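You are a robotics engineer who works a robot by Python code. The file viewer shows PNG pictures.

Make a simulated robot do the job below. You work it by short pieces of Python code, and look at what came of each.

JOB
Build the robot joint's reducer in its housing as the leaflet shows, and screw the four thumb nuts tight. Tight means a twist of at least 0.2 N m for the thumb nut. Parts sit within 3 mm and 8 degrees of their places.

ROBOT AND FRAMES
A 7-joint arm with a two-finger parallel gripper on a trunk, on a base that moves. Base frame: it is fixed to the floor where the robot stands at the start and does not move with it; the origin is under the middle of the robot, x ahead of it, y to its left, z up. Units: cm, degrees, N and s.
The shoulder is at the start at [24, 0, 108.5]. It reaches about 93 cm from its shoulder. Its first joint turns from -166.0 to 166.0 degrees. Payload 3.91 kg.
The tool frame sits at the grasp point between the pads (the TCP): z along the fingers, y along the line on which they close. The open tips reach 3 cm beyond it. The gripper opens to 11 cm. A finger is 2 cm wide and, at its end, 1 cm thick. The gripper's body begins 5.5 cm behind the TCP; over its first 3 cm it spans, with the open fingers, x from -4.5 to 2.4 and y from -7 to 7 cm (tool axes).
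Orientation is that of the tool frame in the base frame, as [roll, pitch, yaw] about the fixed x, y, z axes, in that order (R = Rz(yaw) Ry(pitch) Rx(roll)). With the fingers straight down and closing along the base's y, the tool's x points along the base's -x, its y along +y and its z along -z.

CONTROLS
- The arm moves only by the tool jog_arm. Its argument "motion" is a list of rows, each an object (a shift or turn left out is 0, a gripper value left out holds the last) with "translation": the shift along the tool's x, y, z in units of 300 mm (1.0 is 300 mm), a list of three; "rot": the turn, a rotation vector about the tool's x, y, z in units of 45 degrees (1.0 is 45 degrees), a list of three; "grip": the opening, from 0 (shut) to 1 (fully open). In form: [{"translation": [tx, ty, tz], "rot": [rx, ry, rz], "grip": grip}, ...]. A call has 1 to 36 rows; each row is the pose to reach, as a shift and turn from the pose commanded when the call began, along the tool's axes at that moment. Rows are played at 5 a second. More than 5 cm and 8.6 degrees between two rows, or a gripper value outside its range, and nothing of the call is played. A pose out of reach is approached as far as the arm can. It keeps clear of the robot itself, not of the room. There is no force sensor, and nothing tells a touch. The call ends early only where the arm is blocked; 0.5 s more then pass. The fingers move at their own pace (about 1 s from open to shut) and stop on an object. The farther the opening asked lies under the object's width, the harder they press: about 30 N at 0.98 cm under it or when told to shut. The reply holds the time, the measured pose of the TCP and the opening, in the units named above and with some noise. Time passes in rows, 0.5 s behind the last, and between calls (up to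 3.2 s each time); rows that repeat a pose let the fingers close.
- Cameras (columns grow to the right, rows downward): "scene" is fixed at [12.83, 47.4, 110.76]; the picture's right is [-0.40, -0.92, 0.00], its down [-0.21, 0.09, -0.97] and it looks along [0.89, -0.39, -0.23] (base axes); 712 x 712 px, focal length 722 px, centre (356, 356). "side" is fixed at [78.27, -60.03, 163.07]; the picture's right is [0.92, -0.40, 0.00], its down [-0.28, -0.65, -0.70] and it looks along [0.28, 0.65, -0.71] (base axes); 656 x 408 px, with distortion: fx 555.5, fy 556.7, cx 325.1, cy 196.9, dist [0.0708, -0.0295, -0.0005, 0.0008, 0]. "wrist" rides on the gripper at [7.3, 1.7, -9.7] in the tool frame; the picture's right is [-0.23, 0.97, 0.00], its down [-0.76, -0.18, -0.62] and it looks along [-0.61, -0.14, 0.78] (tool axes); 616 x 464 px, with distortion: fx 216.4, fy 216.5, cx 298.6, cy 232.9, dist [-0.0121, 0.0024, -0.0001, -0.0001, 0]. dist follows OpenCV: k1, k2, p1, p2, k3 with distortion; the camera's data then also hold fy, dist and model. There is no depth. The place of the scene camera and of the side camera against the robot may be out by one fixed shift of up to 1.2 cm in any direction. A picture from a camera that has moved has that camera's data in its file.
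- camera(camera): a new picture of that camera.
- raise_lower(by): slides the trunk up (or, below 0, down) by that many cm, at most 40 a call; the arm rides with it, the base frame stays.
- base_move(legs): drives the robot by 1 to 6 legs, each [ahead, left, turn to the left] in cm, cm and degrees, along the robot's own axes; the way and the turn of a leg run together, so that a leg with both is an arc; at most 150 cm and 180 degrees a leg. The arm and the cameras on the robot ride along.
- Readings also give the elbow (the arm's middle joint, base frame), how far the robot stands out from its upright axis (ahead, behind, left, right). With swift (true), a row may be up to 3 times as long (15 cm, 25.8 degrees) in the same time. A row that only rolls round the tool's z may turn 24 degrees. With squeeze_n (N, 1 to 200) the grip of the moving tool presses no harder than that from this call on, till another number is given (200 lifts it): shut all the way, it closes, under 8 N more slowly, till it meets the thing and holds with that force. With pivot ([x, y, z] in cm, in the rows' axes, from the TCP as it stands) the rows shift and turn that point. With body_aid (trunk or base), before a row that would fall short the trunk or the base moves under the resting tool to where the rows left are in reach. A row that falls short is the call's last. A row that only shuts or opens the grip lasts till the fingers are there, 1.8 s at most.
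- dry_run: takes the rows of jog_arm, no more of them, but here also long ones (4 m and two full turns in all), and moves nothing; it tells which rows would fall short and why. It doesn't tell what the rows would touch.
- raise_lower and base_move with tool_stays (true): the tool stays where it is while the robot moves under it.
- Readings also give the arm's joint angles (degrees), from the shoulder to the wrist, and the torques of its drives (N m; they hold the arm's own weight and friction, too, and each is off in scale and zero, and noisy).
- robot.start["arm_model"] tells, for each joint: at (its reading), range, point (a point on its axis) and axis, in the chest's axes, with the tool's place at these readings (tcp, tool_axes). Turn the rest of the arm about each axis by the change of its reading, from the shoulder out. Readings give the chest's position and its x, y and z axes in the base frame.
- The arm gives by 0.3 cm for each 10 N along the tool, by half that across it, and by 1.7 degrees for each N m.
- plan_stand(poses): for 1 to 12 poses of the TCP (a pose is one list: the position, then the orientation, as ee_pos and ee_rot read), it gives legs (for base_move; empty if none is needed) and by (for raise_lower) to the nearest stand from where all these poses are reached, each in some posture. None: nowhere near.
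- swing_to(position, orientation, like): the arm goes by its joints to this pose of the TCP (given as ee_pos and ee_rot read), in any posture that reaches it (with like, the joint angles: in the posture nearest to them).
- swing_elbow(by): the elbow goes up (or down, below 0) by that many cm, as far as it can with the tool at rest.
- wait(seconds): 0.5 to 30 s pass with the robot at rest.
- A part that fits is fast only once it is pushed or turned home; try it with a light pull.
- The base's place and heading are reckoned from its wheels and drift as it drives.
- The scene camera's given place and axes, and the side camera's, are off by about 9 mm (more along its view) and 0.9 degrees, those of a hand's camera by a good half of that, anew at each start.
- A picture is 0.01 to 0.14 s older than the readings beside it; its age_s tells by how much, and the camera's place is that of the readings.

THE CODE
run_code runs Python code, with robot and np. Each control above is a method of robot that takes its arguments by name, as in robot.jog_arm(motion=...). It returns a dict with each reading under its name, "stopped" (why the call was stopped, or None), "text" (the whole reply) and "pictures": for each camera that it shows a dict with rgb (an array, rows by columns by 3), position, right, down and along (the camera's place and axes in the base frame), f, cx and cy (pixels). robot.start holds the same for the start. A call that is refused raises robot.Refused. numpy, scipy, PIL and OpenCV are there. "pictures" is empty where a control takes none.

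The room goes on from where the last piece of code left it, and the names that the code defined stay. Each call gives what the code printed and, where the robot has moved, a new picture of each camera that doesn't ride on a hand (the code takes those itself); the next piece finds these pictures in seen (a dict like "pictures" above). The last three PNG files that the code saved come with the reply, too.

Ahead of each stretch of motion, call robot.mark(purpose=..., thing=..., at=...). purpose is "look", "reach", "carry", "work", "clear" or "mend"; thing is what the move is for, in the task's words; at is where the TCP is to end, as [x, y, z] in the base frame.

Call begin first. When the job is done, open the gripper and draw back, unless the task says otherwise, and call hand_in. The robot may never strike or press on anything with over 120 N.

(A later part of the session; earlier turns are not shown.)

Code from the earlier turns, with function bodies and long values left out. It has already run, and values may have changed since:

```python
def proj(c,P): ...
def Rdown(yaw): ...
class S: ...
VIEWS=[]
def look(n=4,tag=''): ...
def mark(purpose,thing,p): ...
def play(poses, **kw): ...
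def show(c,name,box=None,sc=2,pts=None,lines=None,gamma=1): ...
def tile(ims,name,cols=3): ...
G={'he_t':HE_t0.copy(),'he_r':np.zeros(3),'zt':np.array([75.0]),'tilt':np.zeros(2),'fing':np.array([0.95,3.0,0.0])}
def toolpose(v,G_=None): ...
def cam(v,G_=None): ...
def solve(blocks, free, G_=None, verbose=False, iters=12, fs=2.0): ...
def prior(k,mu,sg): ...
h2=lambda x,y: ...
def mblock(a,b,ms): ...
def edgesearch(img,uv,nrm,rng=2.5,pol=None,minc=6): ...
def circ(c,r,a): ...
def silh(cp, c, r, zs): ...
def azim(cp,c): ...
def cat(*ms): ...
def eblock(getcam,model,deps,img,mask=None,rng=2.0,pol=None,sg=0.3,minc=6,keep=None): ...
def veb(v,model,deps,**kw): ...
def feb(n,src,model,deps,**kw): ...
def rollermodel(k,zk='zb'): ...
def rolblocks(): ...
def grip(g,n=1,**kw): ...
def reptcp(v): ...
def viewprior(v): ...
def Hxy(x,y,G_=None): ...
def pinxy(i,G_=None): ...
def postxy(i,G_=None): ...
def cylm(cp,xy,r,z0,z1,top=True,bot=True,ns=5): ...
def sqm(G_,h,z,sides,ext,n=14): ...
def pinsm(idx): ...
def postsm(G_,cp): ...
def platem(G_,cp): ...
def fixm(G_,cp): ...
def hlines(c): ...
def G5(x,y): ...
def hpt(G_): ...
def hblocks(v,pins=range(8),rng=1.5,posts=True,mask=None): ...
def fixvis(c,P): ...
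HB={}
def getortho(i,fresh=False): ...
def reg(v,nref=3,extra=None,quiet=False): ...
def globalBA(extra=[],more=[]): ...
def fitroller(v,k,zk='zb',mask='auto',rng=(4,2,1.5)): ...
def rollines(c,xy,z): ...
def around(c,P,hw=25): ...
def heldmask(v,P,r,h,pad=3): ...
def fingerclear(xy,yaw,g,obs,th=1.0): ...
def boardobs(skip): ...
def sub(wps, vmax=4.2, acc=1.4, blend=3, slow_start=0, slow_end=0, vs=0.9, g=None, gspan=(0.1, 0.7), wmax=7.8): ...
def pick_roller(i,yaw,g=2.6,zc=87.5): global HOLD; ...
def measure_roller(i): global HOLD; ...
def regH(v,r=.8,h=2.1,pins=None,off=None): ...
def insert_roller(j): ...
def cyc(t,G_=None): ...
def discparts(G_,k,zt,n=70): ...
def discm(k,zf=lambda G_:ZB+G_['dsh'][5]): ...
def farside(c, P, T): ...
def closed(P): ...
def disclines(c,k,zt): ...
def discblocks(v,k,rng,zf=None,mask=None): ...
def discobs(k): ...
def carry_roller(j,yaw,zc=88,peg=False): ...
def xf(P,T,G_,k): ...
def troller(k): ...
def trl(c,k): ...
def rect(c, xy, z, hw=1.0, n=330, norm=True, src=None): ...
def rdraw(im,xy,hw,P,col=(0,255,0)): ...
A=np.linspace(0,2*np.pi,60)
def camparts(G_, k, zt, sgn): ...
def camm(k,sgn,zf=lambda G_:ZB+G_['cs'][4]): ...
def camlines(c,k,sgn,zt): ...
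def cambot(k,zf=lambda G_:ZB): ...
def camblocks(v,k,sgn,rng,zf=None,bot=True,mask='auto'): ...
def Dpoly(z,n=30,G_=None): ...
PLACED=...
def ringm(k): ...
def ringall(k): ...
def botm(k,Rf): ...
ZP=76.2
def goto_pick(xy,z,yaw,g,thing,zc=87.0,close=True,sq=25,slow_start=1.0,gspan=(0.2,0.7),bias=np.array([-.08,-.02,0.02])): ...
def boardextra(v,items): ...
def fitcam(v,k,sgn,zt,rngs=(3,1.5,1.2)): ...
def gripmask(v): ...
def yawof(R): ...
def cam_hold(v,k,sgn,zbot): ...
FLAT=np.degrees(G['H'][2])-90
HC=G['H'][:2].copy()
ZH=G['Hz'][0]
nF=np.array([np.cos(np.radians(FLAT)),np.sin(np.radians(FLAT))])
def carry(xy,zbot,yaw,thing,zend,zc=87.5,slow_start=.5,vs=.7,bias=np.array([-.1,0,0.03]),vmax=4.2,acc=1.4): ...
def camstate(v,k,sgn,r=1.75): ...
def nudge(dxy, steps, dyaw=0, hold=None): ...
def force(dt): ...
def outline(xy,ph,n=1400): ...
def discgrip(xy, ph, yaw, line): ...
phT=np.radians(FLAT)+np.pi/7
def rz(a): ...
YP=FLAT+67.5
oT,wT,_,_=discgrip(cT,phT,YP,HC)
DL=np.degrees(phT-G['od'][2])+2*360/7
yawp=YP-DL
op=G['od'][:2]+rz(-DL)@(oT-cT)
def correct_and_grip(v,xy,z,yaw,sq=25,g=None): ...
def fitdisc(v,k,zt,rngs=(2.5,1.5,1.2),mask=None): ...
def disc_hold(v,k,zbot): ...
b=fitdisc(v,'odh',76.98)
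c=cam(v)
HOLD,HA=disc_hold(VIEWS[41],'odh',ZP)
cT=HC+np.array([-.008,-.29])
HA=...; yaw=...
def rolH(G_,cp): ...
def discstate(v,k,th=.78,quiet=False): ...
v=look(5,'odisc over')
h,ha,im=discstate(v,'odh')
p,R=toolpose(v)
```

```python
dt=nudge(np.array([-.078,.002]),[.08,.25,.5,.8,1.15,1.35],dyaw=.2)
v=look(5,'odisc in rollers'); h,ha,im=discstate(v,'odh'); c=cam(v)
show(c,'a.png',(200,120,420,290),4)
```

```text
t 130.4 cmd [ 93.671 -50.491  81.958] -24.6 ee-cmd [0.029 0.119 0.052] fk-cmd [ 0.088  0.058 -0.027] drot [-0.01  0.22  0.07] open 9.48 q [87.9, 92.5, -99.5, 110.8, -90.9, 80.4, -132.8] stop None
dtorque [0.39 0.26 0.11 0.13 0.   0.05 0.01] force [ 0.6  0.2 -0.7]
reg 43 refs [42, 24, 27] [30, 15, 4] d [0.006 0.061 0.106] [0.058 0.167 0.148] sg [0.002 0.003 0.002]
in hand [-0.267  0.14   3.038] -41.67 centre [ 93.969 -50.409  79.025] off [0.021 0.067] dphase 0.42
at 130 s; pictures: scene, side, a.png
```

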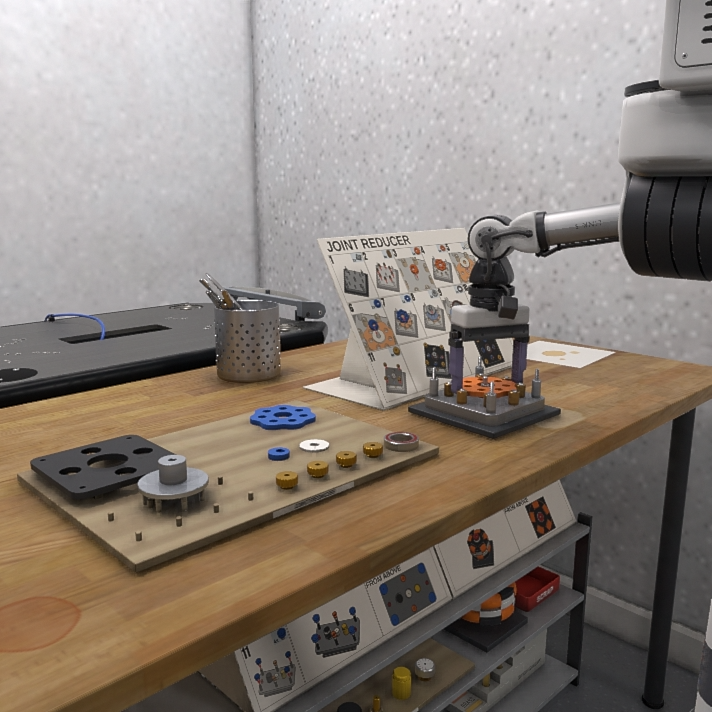

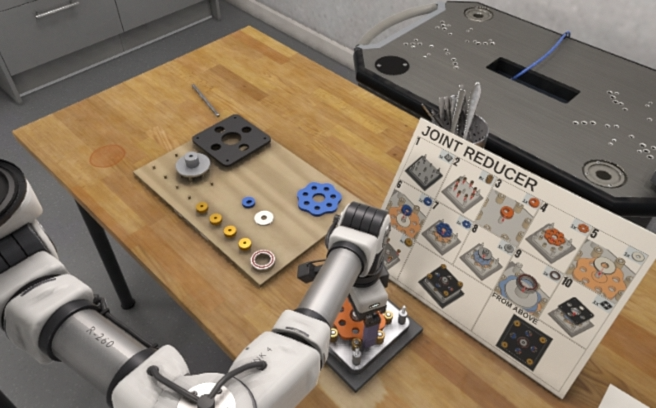

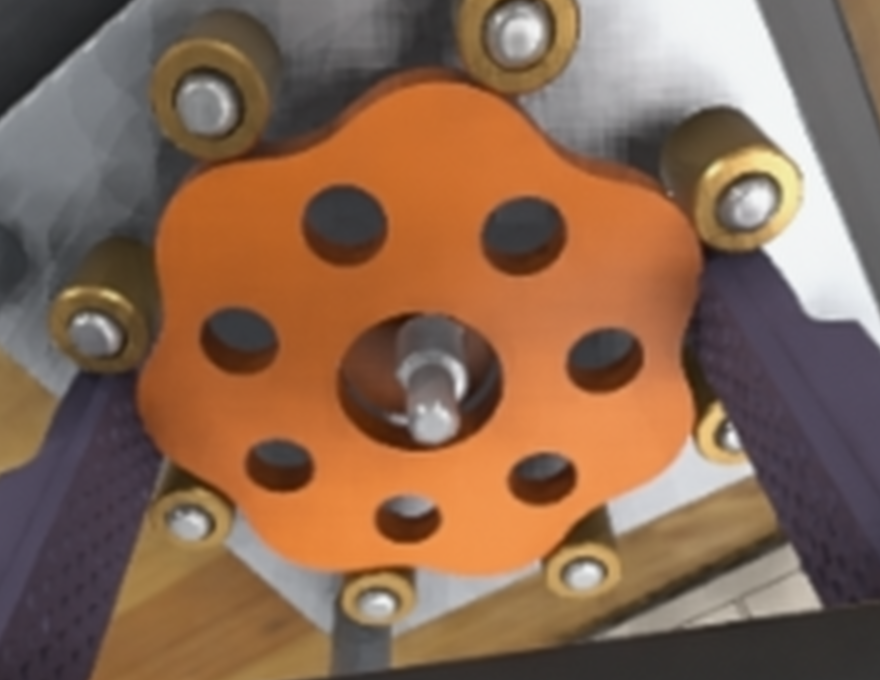

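```python
dt=nudge(np.array([-.02,-.07]),[.05,.15,.3,.48,.66],dyaw=-.15)
v=look(5,'odisc on cam'); h,ha,im=discstate(v,'odh'); c=cam(v)
show(c,'a.png',(200,120,420,290),4)
```

```text
t 131.9 cmd [ 93.651 -50.56   81.298] -24.7 ee-cmd [0.015 0.019 0.432] fk-cmd [0.033 0.046 0.31 ] drot [ 0.14 -0.17  0.32] open 9.49 q [88.1, 92.2, -99.8, 110.7, -91.2, 80.0, -133.1] stop None
dtorque [ 0.08 -2.38 -3.39 -0.39 -0.22 -0.06 -0.01] force [-0.8  0.8  9.5]
reg 44 refs [43, 42, 24] [29, 29, 15] d [-0.063  0.066  0.408] [ 0.192 -0.031  0.326] sg [0.002 0.002 0.001]
in hand [-0.228  0.138  3.038] -41.98 centre [ 93.854 -50.452  78.668] off [-0.094  0.024] dphase 0.14
at 132 s; pictures: scene, side, a.png
```

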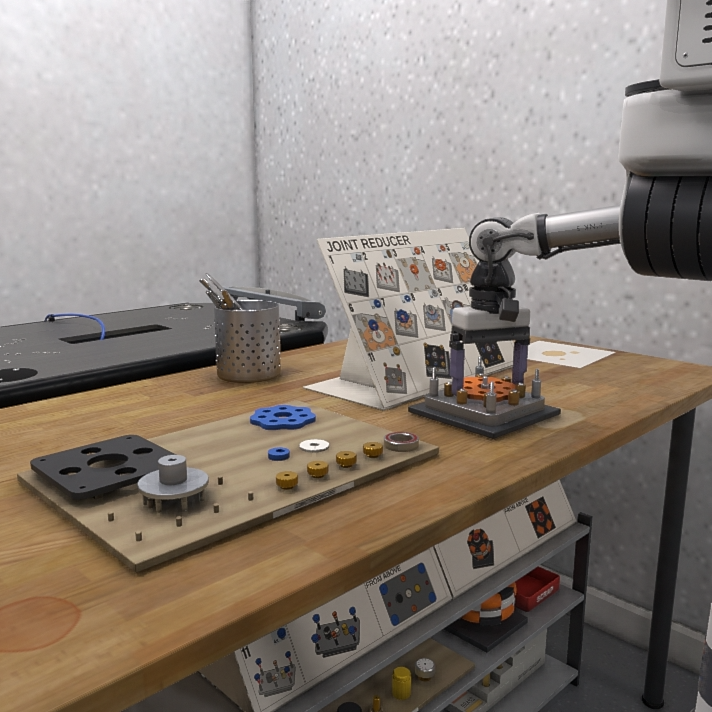

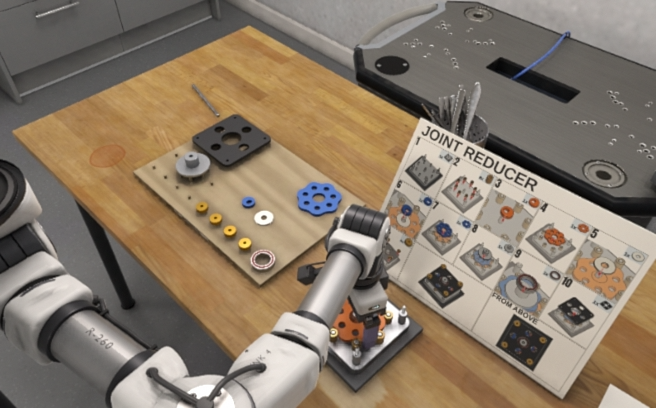

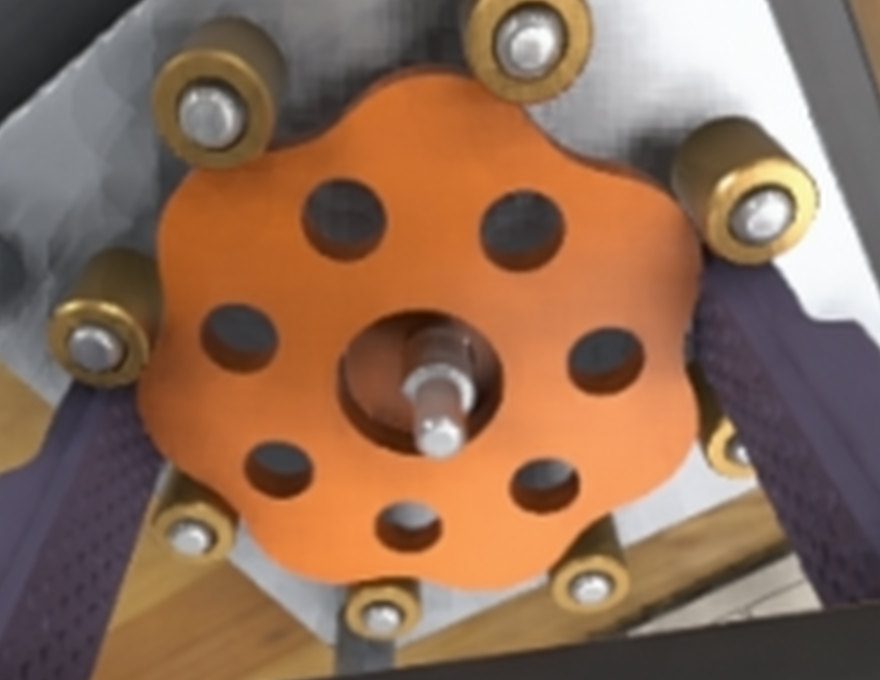

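```python
def disc6(k,ref):
    def parts(G_,n=70):
        x=G_[k]; g=dict(G_); g['_t']=np.array([0,0,x[5],G_[ref][3]]); return [xf(*m,G_,k) for m in discparts(g,'_t',.78,n)]
    return parts
def fit6(v,k,ref,init,rngs=(2.5,1.5,1.2),mask=None):
    G[k]=np.array(init,float); parts=disc6(k,ref); m=lambda G_,cp:cat(*parts(G_)); c=cam(v)
    for rng in rngs:
        P,T=m(G,0); b=veb(v,m,[k],rng=rng,minc=10,keep=lambda P_,uv:(farside(c,P,T)|(np.arange(len(P))>=70)),mask=gripmask(v) if mask is None else mask); sg=solve([b],[k],fs=1.0)
    print(k,'bottom centre',G[k][:3],'off',G[k][:2]-cT,'tilt',np.degrees(G[k][3:5]),'dphase',np.degrees(G[k][5]-phT),'sg',sg[k][:3])
    return b,[proj(c,closed(q[0])) for q in parts(G,140)]
for i in (42,43,44):
    v=VIEWS[i]; p,R=toolpose(v); b,L=fit6(v,'d6','od',np.r_[p+R@HOLD,0,0,np.radians(yawof(R)+HA)]); print('  in hand',R.T@(G['d6'][:3]-p))
c=cam(v); L+=[proj(c,circ((*cT,ZH+.78),1.4,A)[0])]
tile([show(c,None,(275,185,335,245),10,pts=b[0].pts,lines=L),show(c,None,(275,185,335,245),10,gamma=.6)],'a.png',2)
```

```text
d6 bottom centre [ 94.032 -50.483  80.308] off [ 0.083 -0.007] tilt [0.11  0.164] dphase -0.18420738846654489 sg [0.008 0.006 0.013]
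  in hand [-0.273  0.139  3.05 ]
d6 bottom centre [ 93.971 -50.411  79.018] off [0.023 0.065] tilt [0.159 0.285] dphase 0.36640378114105254 sg [0.008 0.006 0.012]
  in hand [-0.27   0.139  3.045]
d6 bottom centre [ 93.91  -50.467  78.741] off [-0.039  0.009] tilt [-0.91  -3.886] dphase 0.711555994096027 sg [0.008 0.006 0.013]
  in hand [-0.285  0.148  2.965]
at 132 s; pictures: a.png
```

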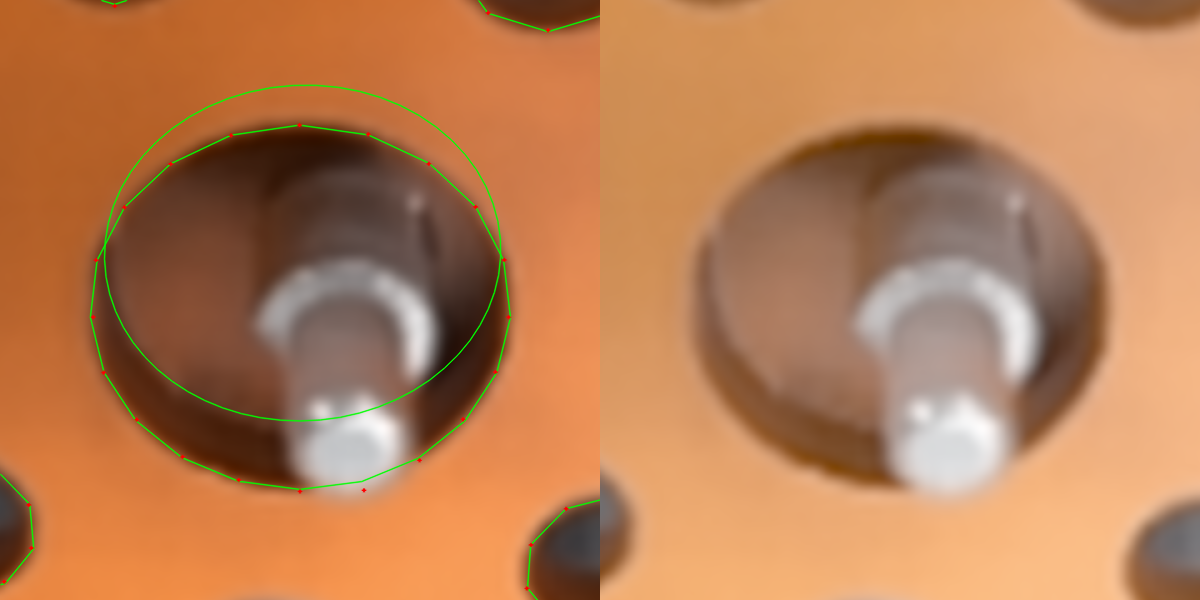

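```python
TQ0=np.array(VIEWS[43]['r']['joint torques'])
def rel(steps):
    p0=S.p.copy(); play([(p0+np.array(d[:3]),S.yaw+(d[3] if len(d)>3 else 0),S.g) for d in steps]); f=force(np.array(S.last['joint torques'])-TQ0); print('force',f); return f
rel([(.03,-.005,.12),(.08,-.015,.18),(.12,-.02,.15),(.1,-.02,.03),(.07,-.015,-.1)])
v=look(5,'odisc slide'); regH(v,r=5.05,h=.8); p,R=toolpose(v); b,L=fit6(v,'d6','od',np.r_[p+R@(HOLD-[0,0,.07]),G['d6'][3:]]); print('  in hand',R.T@(G['d6'][:3]-p))
show(cam(v),'a.png',(200,120,420,290),4,lines=L)
```

```text
t 133.2 cmd [ 93.721 -50.575  81.198] -24.7 ee-cmd [0.076 0.122 0.112] fk-cmd [0.111 0.061 0.051] drot [-0.05  0.13  0.22] open 9.49 q [87.7, 92.1, -100.2, 110.4, -91.5, 79.9, -132.9] stop None
force [-0.3 -0.2  3.3]
reg 45 refs [44, 43, 42] [28, 27, 28] d [-0.013  0.072  0.14 ] [0.056 0.222 0.29 ] sg [0.002 0.002 0.001]
d6 bottom centre [ 94.023 -50.479  78.383] off [ 0.074 -0.003] tilt [-1.387 -4.626] dphase 1.0156457286351486 sg [0.007 0.006 0.012]
  in hand [-0.288  0.154  2.953]
at 133 s; pictures: scene, side, a.png
```

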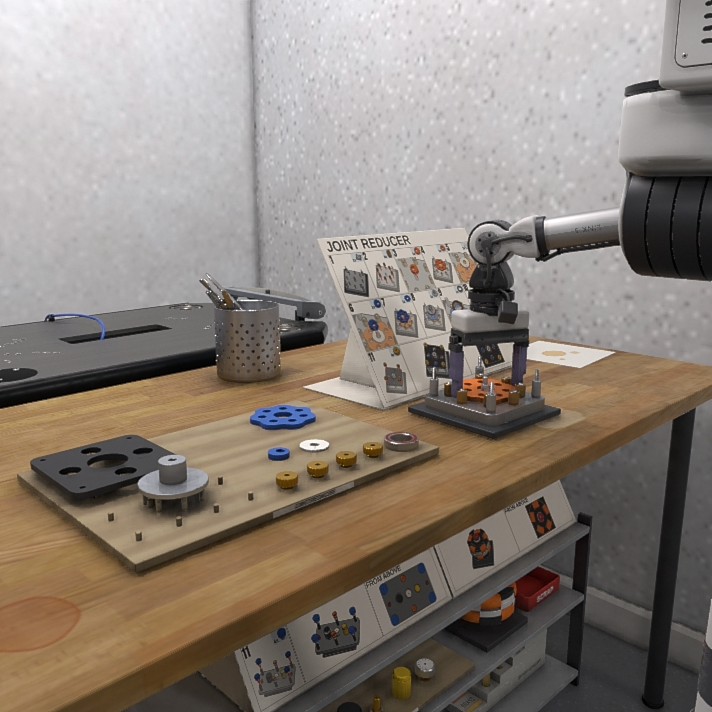

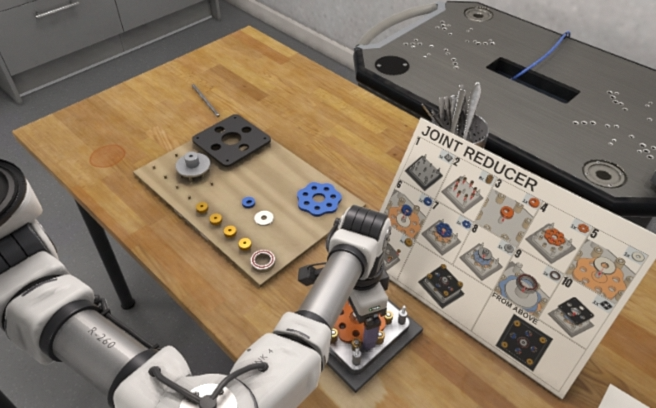

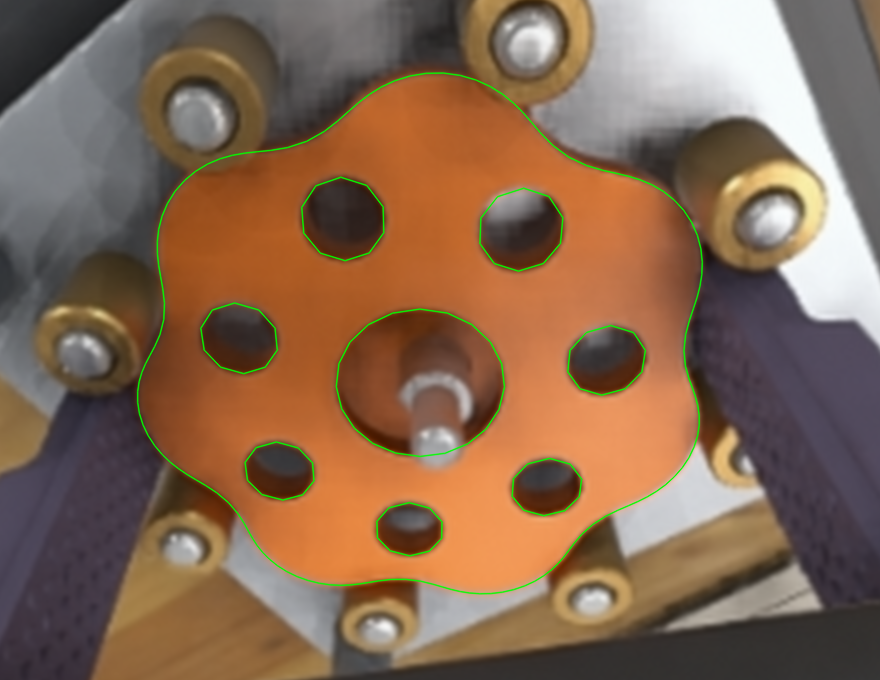

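```python
f=rel([(-.02,0,-.12,-.15),(-.04,0,-.28,-.3),(-.05,0,-.42,-.4)]); assert f[2]<20
mark('clear','orange disc',S.p+[0,0,6]); grip(10.2)
v=look(5,'odisc released'); regH(v,r=5.05,h=.8); b,L=fit6(v,'d6','od',np.r_[cT,ZH,0,0,phT]); print(ZH)
show(cam(v),'a.png',(200,120,420,290),4,lines=L)
```

```text
t 133.9 cmd [ 93.671 -50.575  80.778] -25.1 ee-cmd [-0.004 -0.074  0.272] fk-cmd [0.137 0.008 0.197] drot [0.08 0.18 0.12] open 9.48 q [87.7, 91.9, -100.5, 110.3, -91.8, 79.7, -132.4] stop None
force [ 1.4 -1.   4.4]
t 134.7 cmd [ 93.671 -50.575  80.778] -25.1 ee-cmd [-0.    -0.065  0.272] fk-cmd [0.118 0.048 0.148] drot [0.04 0.09 0.12] open 10.16 q [87.8, 91.8, -100.5, 110.4, -91.9, 79.6, -132.4] stop None
reg 46 refs [45, 44, 43] [23, 24, 24] d [0.008 0.077 0.241] [0.068 0.082 0.146] sg [0.002 0.002 0.001]
d6 bottom centre [ 93.948 -50.472  77.99 ] off [-0.     0.004] tilt [0.017 0.099] dphase 0.8017243159401054 sg [0.008 0.006 0.013]
77.92328915065256
at 135 s; pictures: scene, side, a.png
```

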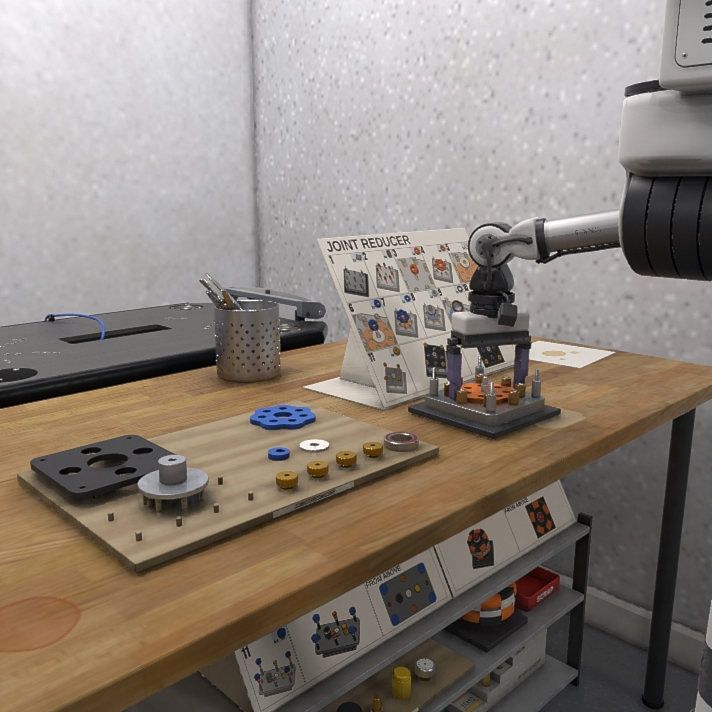

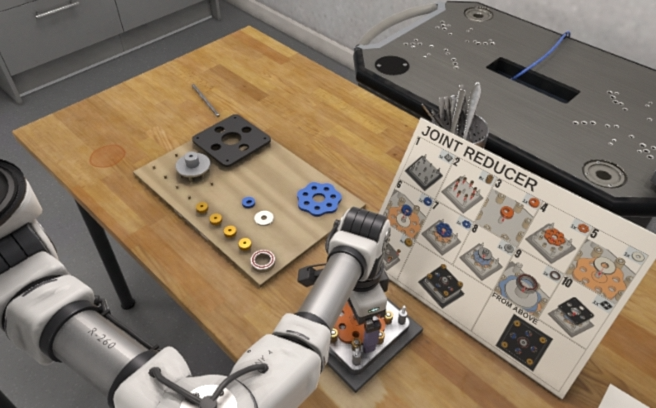

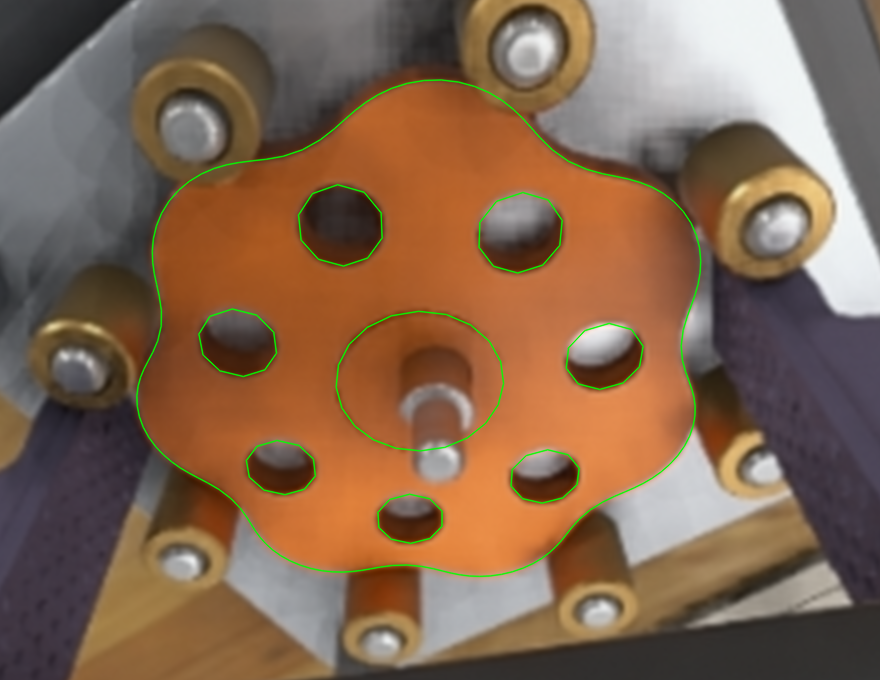

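```python
OD=G['d6'].copy(); ZH=77.98
def goto_pick(xy,z,yaw,g,thing,zc=87.0,close=True,sq=25,slow_start=1.0,gspan=(0.2,0.7),bias=np.array([-.03,-.05,0.12]),shift=None,at=None):
    tgt=np.r_[xy,z]-bias; mark('reach',thing,tgt if at is None else np.r_[xy,at]); pre=[]; p0=S.p.copy()
    if shift is not None:
        pre=[(p0+np.r_[shift*.7,.15],S.yaw,S.g),(p0+np.r_[shift,.6],S.yaw,S.g)]; S.p=pre[-1][0]
    rows=sub([(np.r_[S.p[:2],zc],S.yaw),(np.r_[tgt[:2],zc],yaw),(tgt,yaw)],blend=[2.2,3.5],slow_start=slow_start,slow_end=1.0,vs=.9,g=g if abs(g-S.g)>.3 else None,gspan=gspan)
    S.p=p0
    play(pre+rows+([(tgt,yaw,0)] if close else []),squeeze_n=sq)
p,R=toolpose(VIEWS[46]); off=R.T@(np.r_[HC,0]-p); print(off)
goto_pick(G['ws'][:2],80.2,-55,5.2,'white washer',close=False,shift=(R@np.array([off[0],0,0]))[:2],slow_start=1.3,gspan=(.25,.7),at=79.25)
v=look(5,'washer near'); reg(v,extra=boardextra(v,['ws','bd','bc'])); p,R=toolpose(v); print('tool',p,yawof(R),'want',G['ws'][:2])
c=cam(v); show(c,'w.png',(150,60,470,290),3,lines=[proj(c,circ((*G['ws'][:2],76.52),r_,A)[0]) for r_ in G['ws'][2:4]])
```

```text
[-0.266  0.361 81.019]
t 138.9 cmd [ 99.066 -19.38   80.08 ] -55.0 ee-cmd [-0.017  0.143  0.04 ] fk-cmd [-0.01   0.157  0.071] drot [ 0.22  0.03 -0.1 ] open 5.18 q [48.7, 92.4, -102.3, 114.1, -92.7, 77.6, -59.4] stop None
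reg 47 refs [32, 33, 27] [8, 7, 9] d [-0.042  0.158  0.123] [ 0.238  0.068 -0.097] sg [0.005 0.004 0.01 ]
tool [ 99.025 -19.222  80.203] -55.09700351425067 want [ 99.036 -19.43 ]
at 139 s; pictures: scene, side, w.png
```

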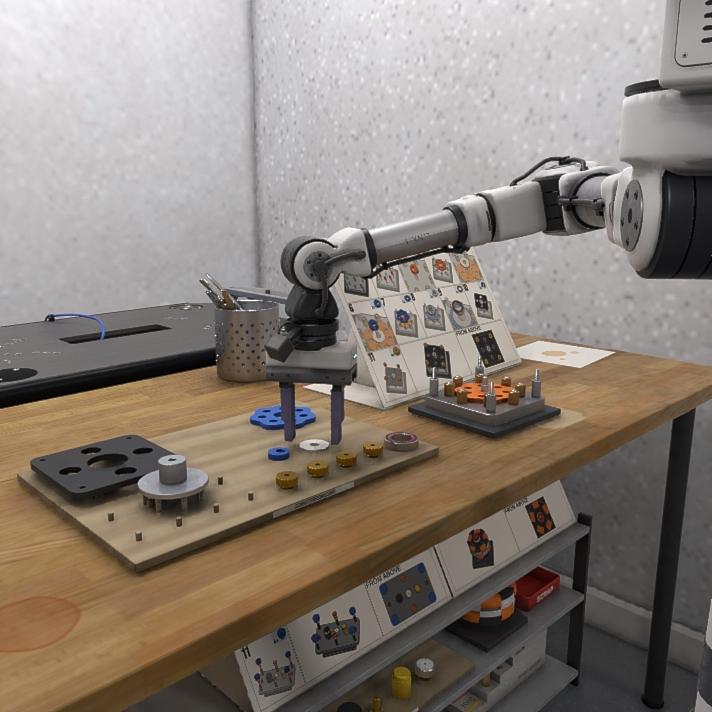

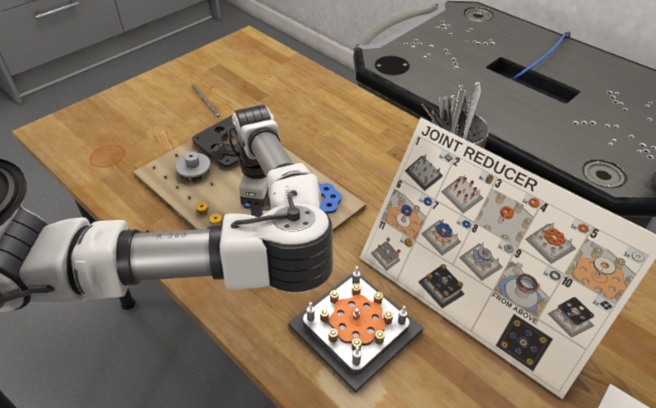

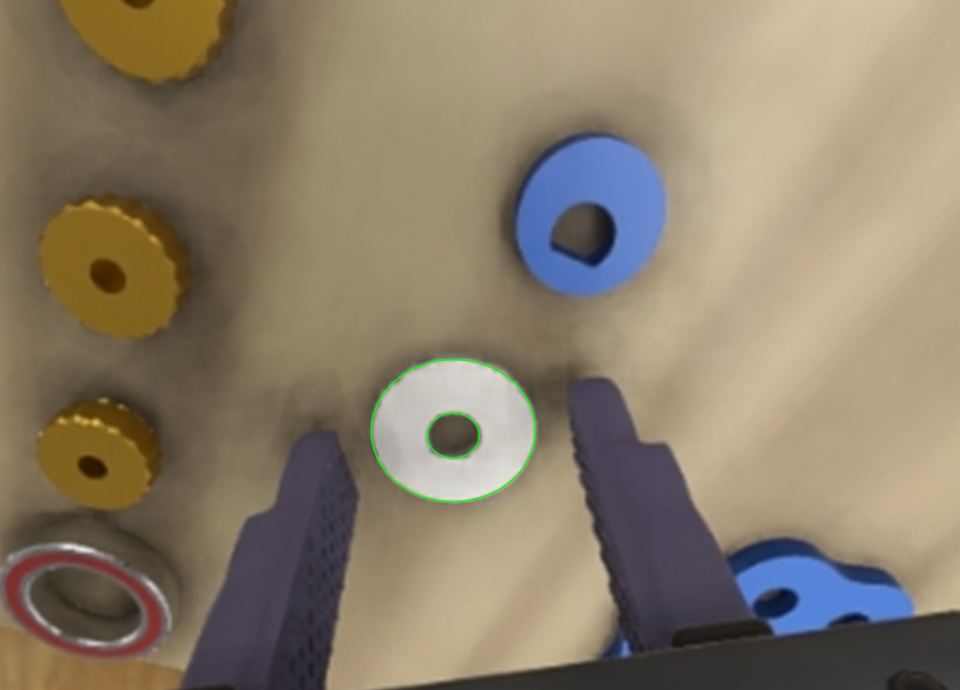

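```python
TQ0=np.array(S.last['joint torques'])
correct_and_grip(VIEWS[47],G['ws'][:2],79.22,-55,sq=20); print(force(np.array(S.last['joint torques'])-TQ0))
def ring6(k,R_,r_,th):
    def m(G_,cp):
        x=G_[k]; return xf(*cat(circ((0,0,th),R_,np.arange(32)*2*np.pi/32),circ((0,0,th),r_,np.arange(16)*2*np.pi/16)),G_,k)
    return m
def fitring(v,k,R_,r_,th,init,rngs=(2.5,1.5,1.2),zsg=.02,tsg=.002,minc=12,keep=None):
    G[k]=np.array(init,float); pr=prior(k,init,[9,9,zsg,tsg,tsg]); m=ring6(k,R_,r_,th)
    for rng in rngs:
        b=veb(v,m,[k],rng=rng,minc=minc,keep=keep); solve([b,pr],[k],fs=1.0)
    p,R=toolpose(v); h=R.T@(G[k][:3]-p); print(k,G[k][:3],'tilt',np.degrees(G[k][3:5]),'in hand',h,'off shaft',G[k][:2]-HC); c=cam(v)
    return h,b,[proj(c,xf(*circ((0,0,th),r,A),G,k)[0]) for r in (R_,r_)]
v=look(5,'washer gripped'); reg(v,extra=boardextra(v,['bd','bc']))
HOLD,b,L=fitring(v,'w6',1.99,.635,.31,np.r_[G['ws'][:2],ZP,0,0]); c=cam(v)
show(c,'a.png',around(c,G['w6'][:3],45),8,pts=b[0].pts,lines=L)
```

```text
t 141.2 cmd [ 99.078 -19.588  79.097] -54.9 ee-cmd [ 0.06  -0.028  0.033] fk-cmd [0.139 0.097 0.091] drot [-0.06  0.08 -0.2 ] open 3.89 q [48.6, 91.8, -103.4, 113.5, -93.7, 77.0, -59.8] stop None
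[0.9 0.9 3. ]
reg 48 refs [47, 32, 33] [9, 7, 6] d [0.096 0.093 0.142] [ 0.069  0.1   -0.181] sg [0.005 0.003 0.01 ]
w6 [ 99.108 -19.365  76.216] tilt [-0.041 -0.011] in hand [0.139 0.023 3.024] off shaft [ 5.151 30.821]
at 141 s; pictures: scene, side, a.png
```

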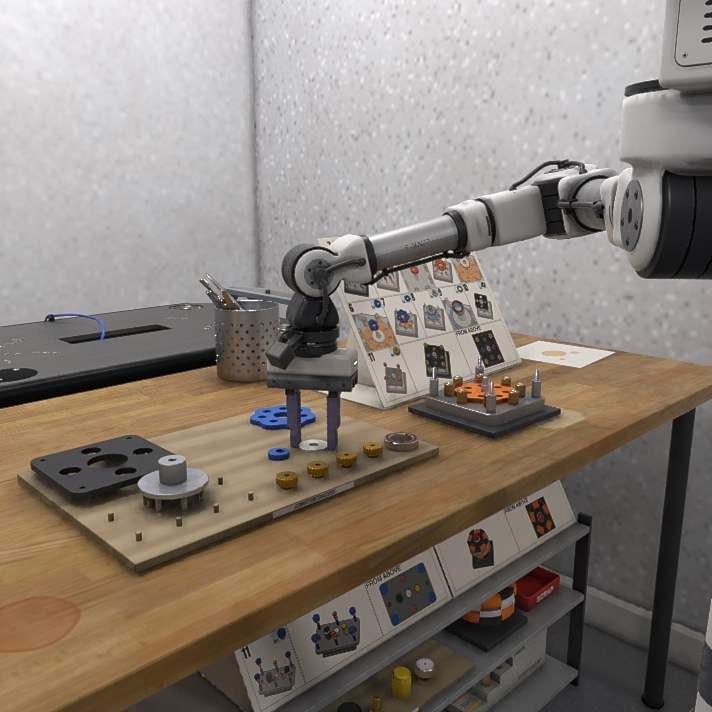

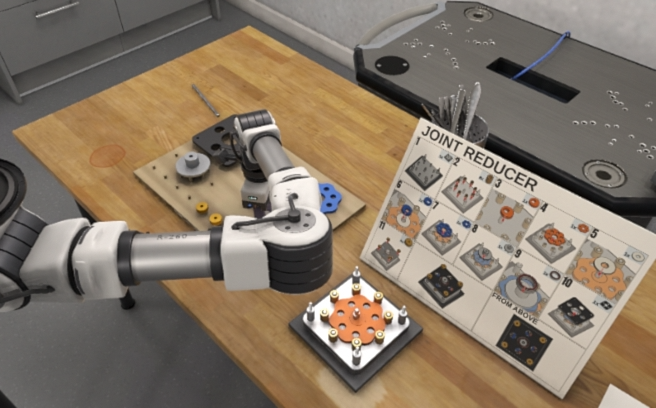

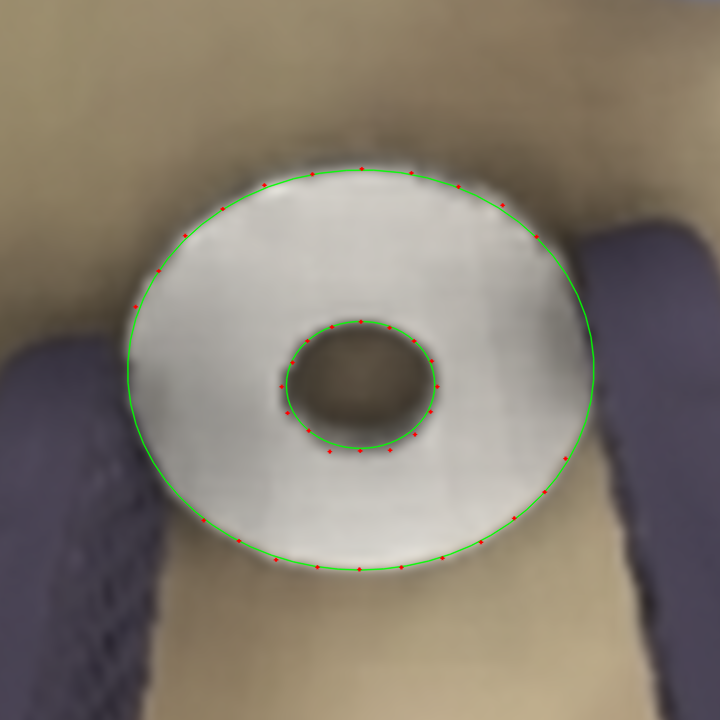

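```python
G['odp']=np.array([OD[0],OD[1],OD[5],G['od'][3]]); TOPDISC=[('odp',OD[2]+.78)]
def regH(v,r=.8,h=2.1,off=None,usedisc=True,masks=()):
    def ex():
        p,R=toolpose(v); m0=heldmask(v,p+R@(HOLD if off is None else off),r,h); m=m0.copy()
        for q in masks: m0|=heldmask(v,*q); m|=m0
        mr=m0.copy()
        for j in range(8): mr|=heldmask(v,np.r_[pinxy(j),G['Hz'][0]+.8],.8,1.3,1)
        for j in range(4): mr|=heldmask(v,np.r_[postxy(j),G['Hz'][0]],.7,4.5,1)
        for j in PLACED: m|=heldmask(v,np.r_[pinxy(j),G['Hz'][0]],.8,2.1,2)
        m|=heldmask(v,np.r_[HC,ZH],5.3,1.9,1)
        B=hblocks(v,pins=[],mask=m); HB[v['id']]=B
        if usedisc: B=B+[discblocks(v,k,2.0,zf=lambda G_,z=z:z,mask=mr|heldmask(v,np.r_[HC,ZH+.8],1.8,2.4,1)) for k,z in TOPDISC]
        return B
    reg(v,extra=ex)
def ringstate(v,k,R_,r_,th,**kw):
    regH(v,r=R_+.1,h=th); p,R=toolpose(v); h,b,L=fitring(v,k,R_,r_,th,np.r_[p+R@HOLD,0,0],**kw); c=cam(v)
    return show(c,None,around(c,G[k][:3],45),7,pts=b[0].pts,lines=L+[proj(c,Dpoly(ZH+.8)),proj(c,Dpoly(ZH+1.85))])
carry(HC,81.45,-60,'white washer',ZH+.8,zc=87.0,bias=np.array([-.05,0.05,.08]))
v=look(5,'washer over'); tile([ringstate(v,'w6',1.99,.635,.31)],'a.png',1)
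```

```text
t 144.5 cmd [ 94.056 -50.367  84.394] -60.0 ee-cmd [ 0.024 -0.078 -0.014] fk-cmd [-0.03  -0.036  0.103] drot [-0.21 -0.24 -0.2 ] open 3.89 q [87.9, 95.2, -97.6, 111.1, -88.0, 80.8, -97.2] stop None
reg 49 refs [24, 42, 43] [14, 12, 11] d [-0.096  0.005 -0.031] [ 0.001 -0.222 -0.09 ] sg [0.005 0.004 0.006]
w6 [ 93.919 -50.227  81.348] tilt [-0.028 -0.014] in hand [0.144 0.022 3.014] off shaft [-0.037 -0.041]
at 144 s; pictures: scene, side, a.png
```

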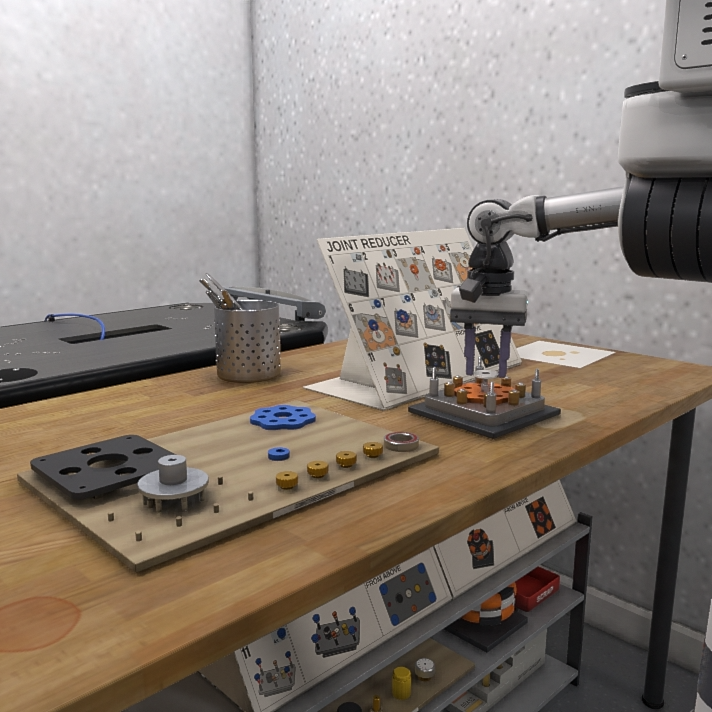

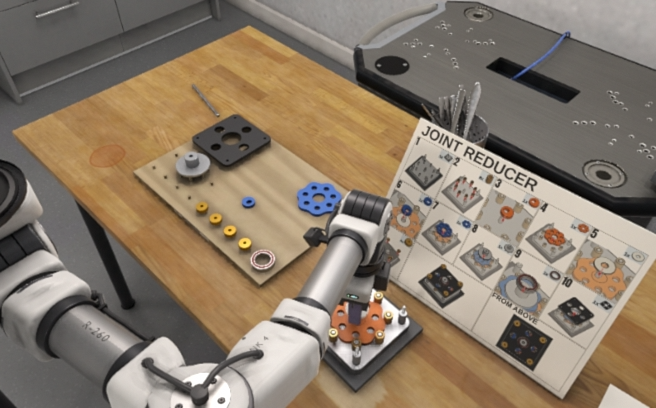

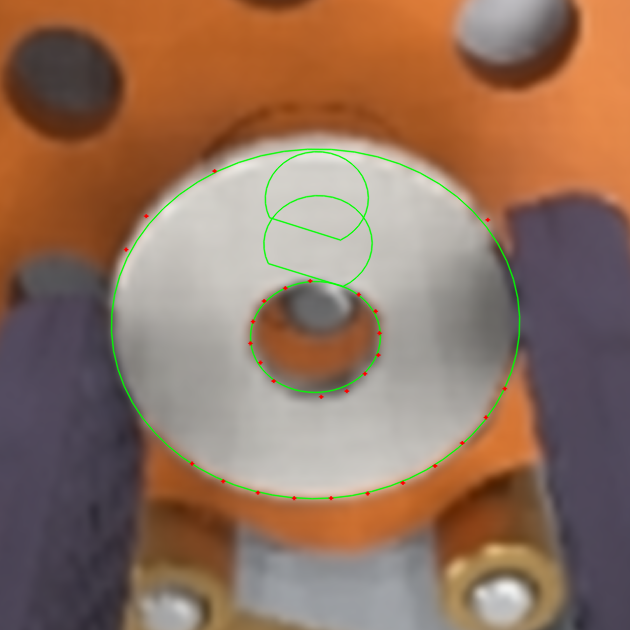

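```python
TQ0=np.array(S.last['joint torques'])
nudge(np.array([.037,.06]),[.1,.35,.75,1.1,1.25])
v=look(5,'washer tip'); i1=ringstate(v,'w6',1.99,.635,.31); d=HC-.02*nF-G['w6'][:2]; print(d)
if np.linalg.norm(d)<.15:
    D=G['w6'][2]-79.45
    nudge(d,[.05,.18,.38,D-.1,D]); v=look(5,'washer on D'); i2=ringstate(v,'w6',1.99,.635,.31,tsg=.05,zsg=.05); tile([i1,i2],'a.png',2)
```

```text
t 145.8 cmd [ 94.093 -50.307  83.144] -60.0 ee-cmd [ 0.04  -0.084  0.096] fk-cmd [ 0.011 -0.094  0.125] drot [-0.12 -0.19 -0.2 ] open 3.89 q [87.5, 94.4, -98.9, 110.7, -89.1, 80.0, -97.1] stop None
dtorque [ 0.16  0.02  0.03  0.59 -0.11 -0.1   0.05] force [-0.  -0.1 -0. ]
reg 50 refs [49, 24, 42] [13, 10, 9] d [-0.028 -0.034  0.089] [ 0.015 -0.2   -0.123] sg [0.004 0.003 0.006]
w6 [ 93.991 -50.207  80.221] tilt [-0.032 -0.026] in hand [ 0.158 -0.006  3.011] off shaft [ 0.035 -0.02 ]
[-0.034  0.04 ]
t 147.1 cmd [ 94.059 -50.267  82.373] -60.0 ee-cmd [-0.018 -0.249  0.037] fk-cmd [-0.    -0.112  0.205] drot [-0.16 -0.32 -0.1 ] open 3.89 q [87.6, 93.9, -99.6, 110.8, -89.9, 79.3, -97.0] stop None
dtorque [ 1.14 -0.11 -0.66 -0.18 -0.12  0.43 -0.06] force [1.8 1.3 0.7]
reg 51 refs [50, 49, 24] [8, 8, 7] d [-0.1   -0.062  0.091] [-0.001 -0.284 -0.076] sg [0.004 0.003 0.006]
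w6 [ 93.909 -50.161  79.47 ] tilt [-1.509 -0.701] in hand [0.178 0.028 2.993] off shaft [-0.048  0.026]
at 147 s; pictures: scene, side, a.png
```

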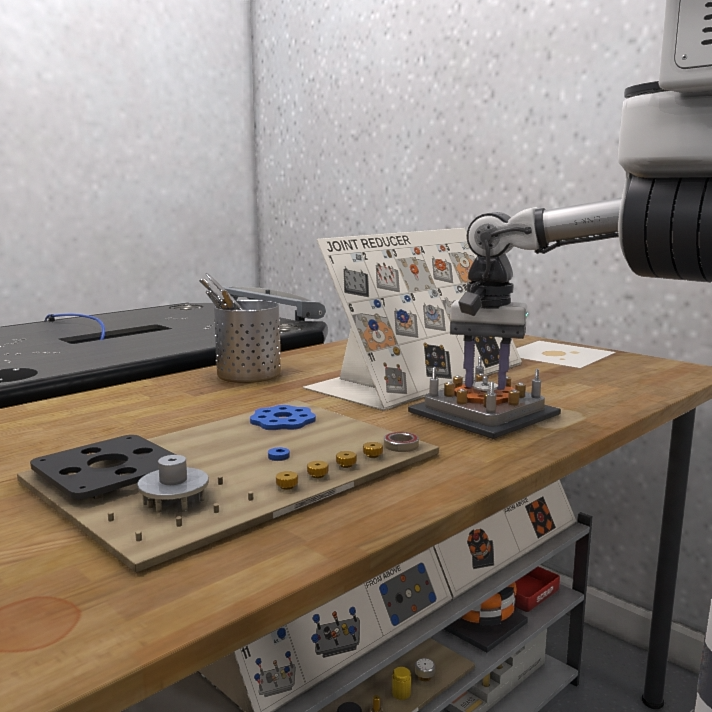

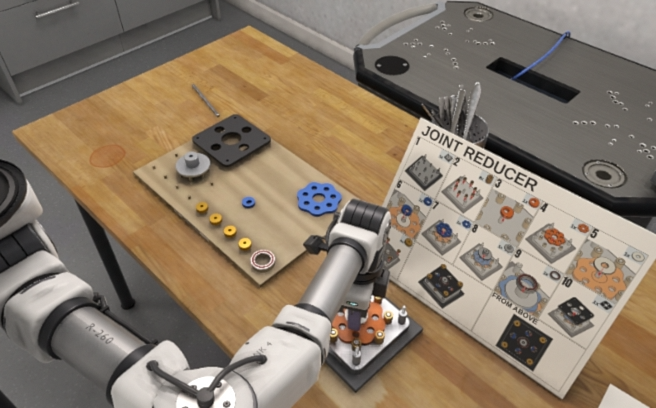

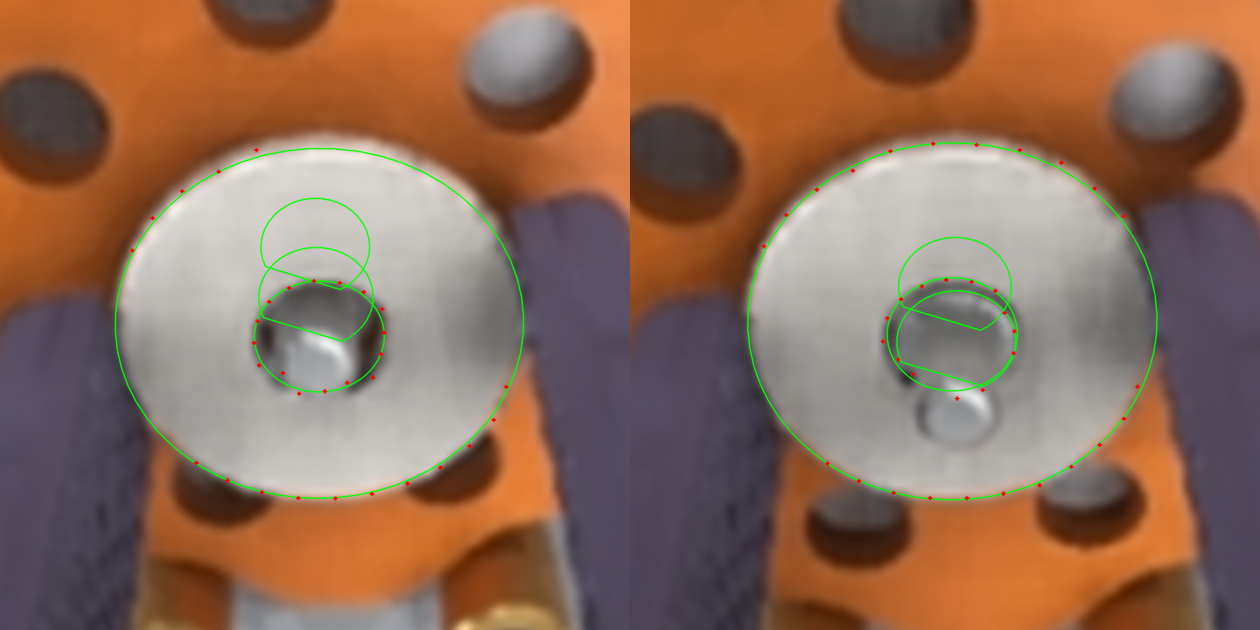

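```python
dt=nudge(np.array([.02,0]),[.2,.48,.64]); assert force(dt)[2]<10
mark('clear','white washer',S.p+[0,0,6]); grip(4.7)
v=look(4,'washer released'); i1=ringstate(v,'w6',1.99,.635,.31,tsg=.05,zsg=.3)
goto_pick(G['bc'][:2],79.35,-65,4.0,'blue cam')
v=look(5,'bcam gripped'); reg(v,extra=boardextra(v,['bd']))
G['bch']=G['bc'].copy(); b=fitcam(v,'bch',-1,76.98); p,R=toolpose(v)
print('before',R.T@(np.r_[G['bc'][:2],ZP]-p),'now',R.T@(np.r_[G['bch'][:2],ZP]-p),np.degrees(G['bch'][2]))
c=cam(v); tile([i1,show(c,None,around(c,[*G['bch'][:2],76.9],36),8,pts=b[0].pts,lines=camlines(c,'bch',-1,76.98))],'a.png',2)
```

```text
t 147.8 cmd [ 94.079 -50.267  81.733] -60.0 ee-cmd [-0.018 -0.063 -0.033] fk-cmd [-0.066 -0.133  0.207] drot [-0.12 -0.19 -0.2 ] open 3.89 q [87.4, 93.5, -100.3, 110.6, -90.5, 79.0, -96.9] stop None
dtorque [-1.27 -0.93 -0.75 -0.28  0.04 -0.38  0.01] force [-2.2 -0.9  3.4]
t 148.6 cmd [ 94.079 -50.267  81.733] -60.0 ee-cmd [-0.031 -0.069 -0.043] fk-cmd [-0.018 -0.109  0.207] drot [-0.17 -0.1  -0.2 ] open 4.66 q [87.3, 93.5, -100.3, 110.5, -90.4, 79.0, -96.9] stop None
reg 52 refs [51, 50, 49] [8, 8, 8] d [-0.116 -0.061  0.084] [-0.066 -0.085 -0.145] sg [0.004 0.003 0.006]
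w6 [ 93.921 -50.186  78.802] tilt [-0.455 -0.414] in hand [0.149 0.033 3.014] off shaft [-0.035  0.   ]
t 153.3 cmd [ 99.572 -13.769  79.23 ] -65.0 ee-cmd [-0.068 -0.061  0.18 ] fk-cmd [-0.028 -0.169  0.201] drot [-0.09 -0.04  0.  ] open 2.68 q [40.1, 92.8, -103.1, 110.9, -92.2, 77.0, -44.3] stop None
reg 53 refs [47, 7, 5] [6, 8, 8] d [-0.095 -0.029  0.206] [-0.168  0.023  0.113] sg [0.02  0.012 0.007]
before [-0.038  0.055  3.236] now [-0.03   0.001  3.236] -89.39650686718542
at 153 s; pictures: scene, side, a.png
```

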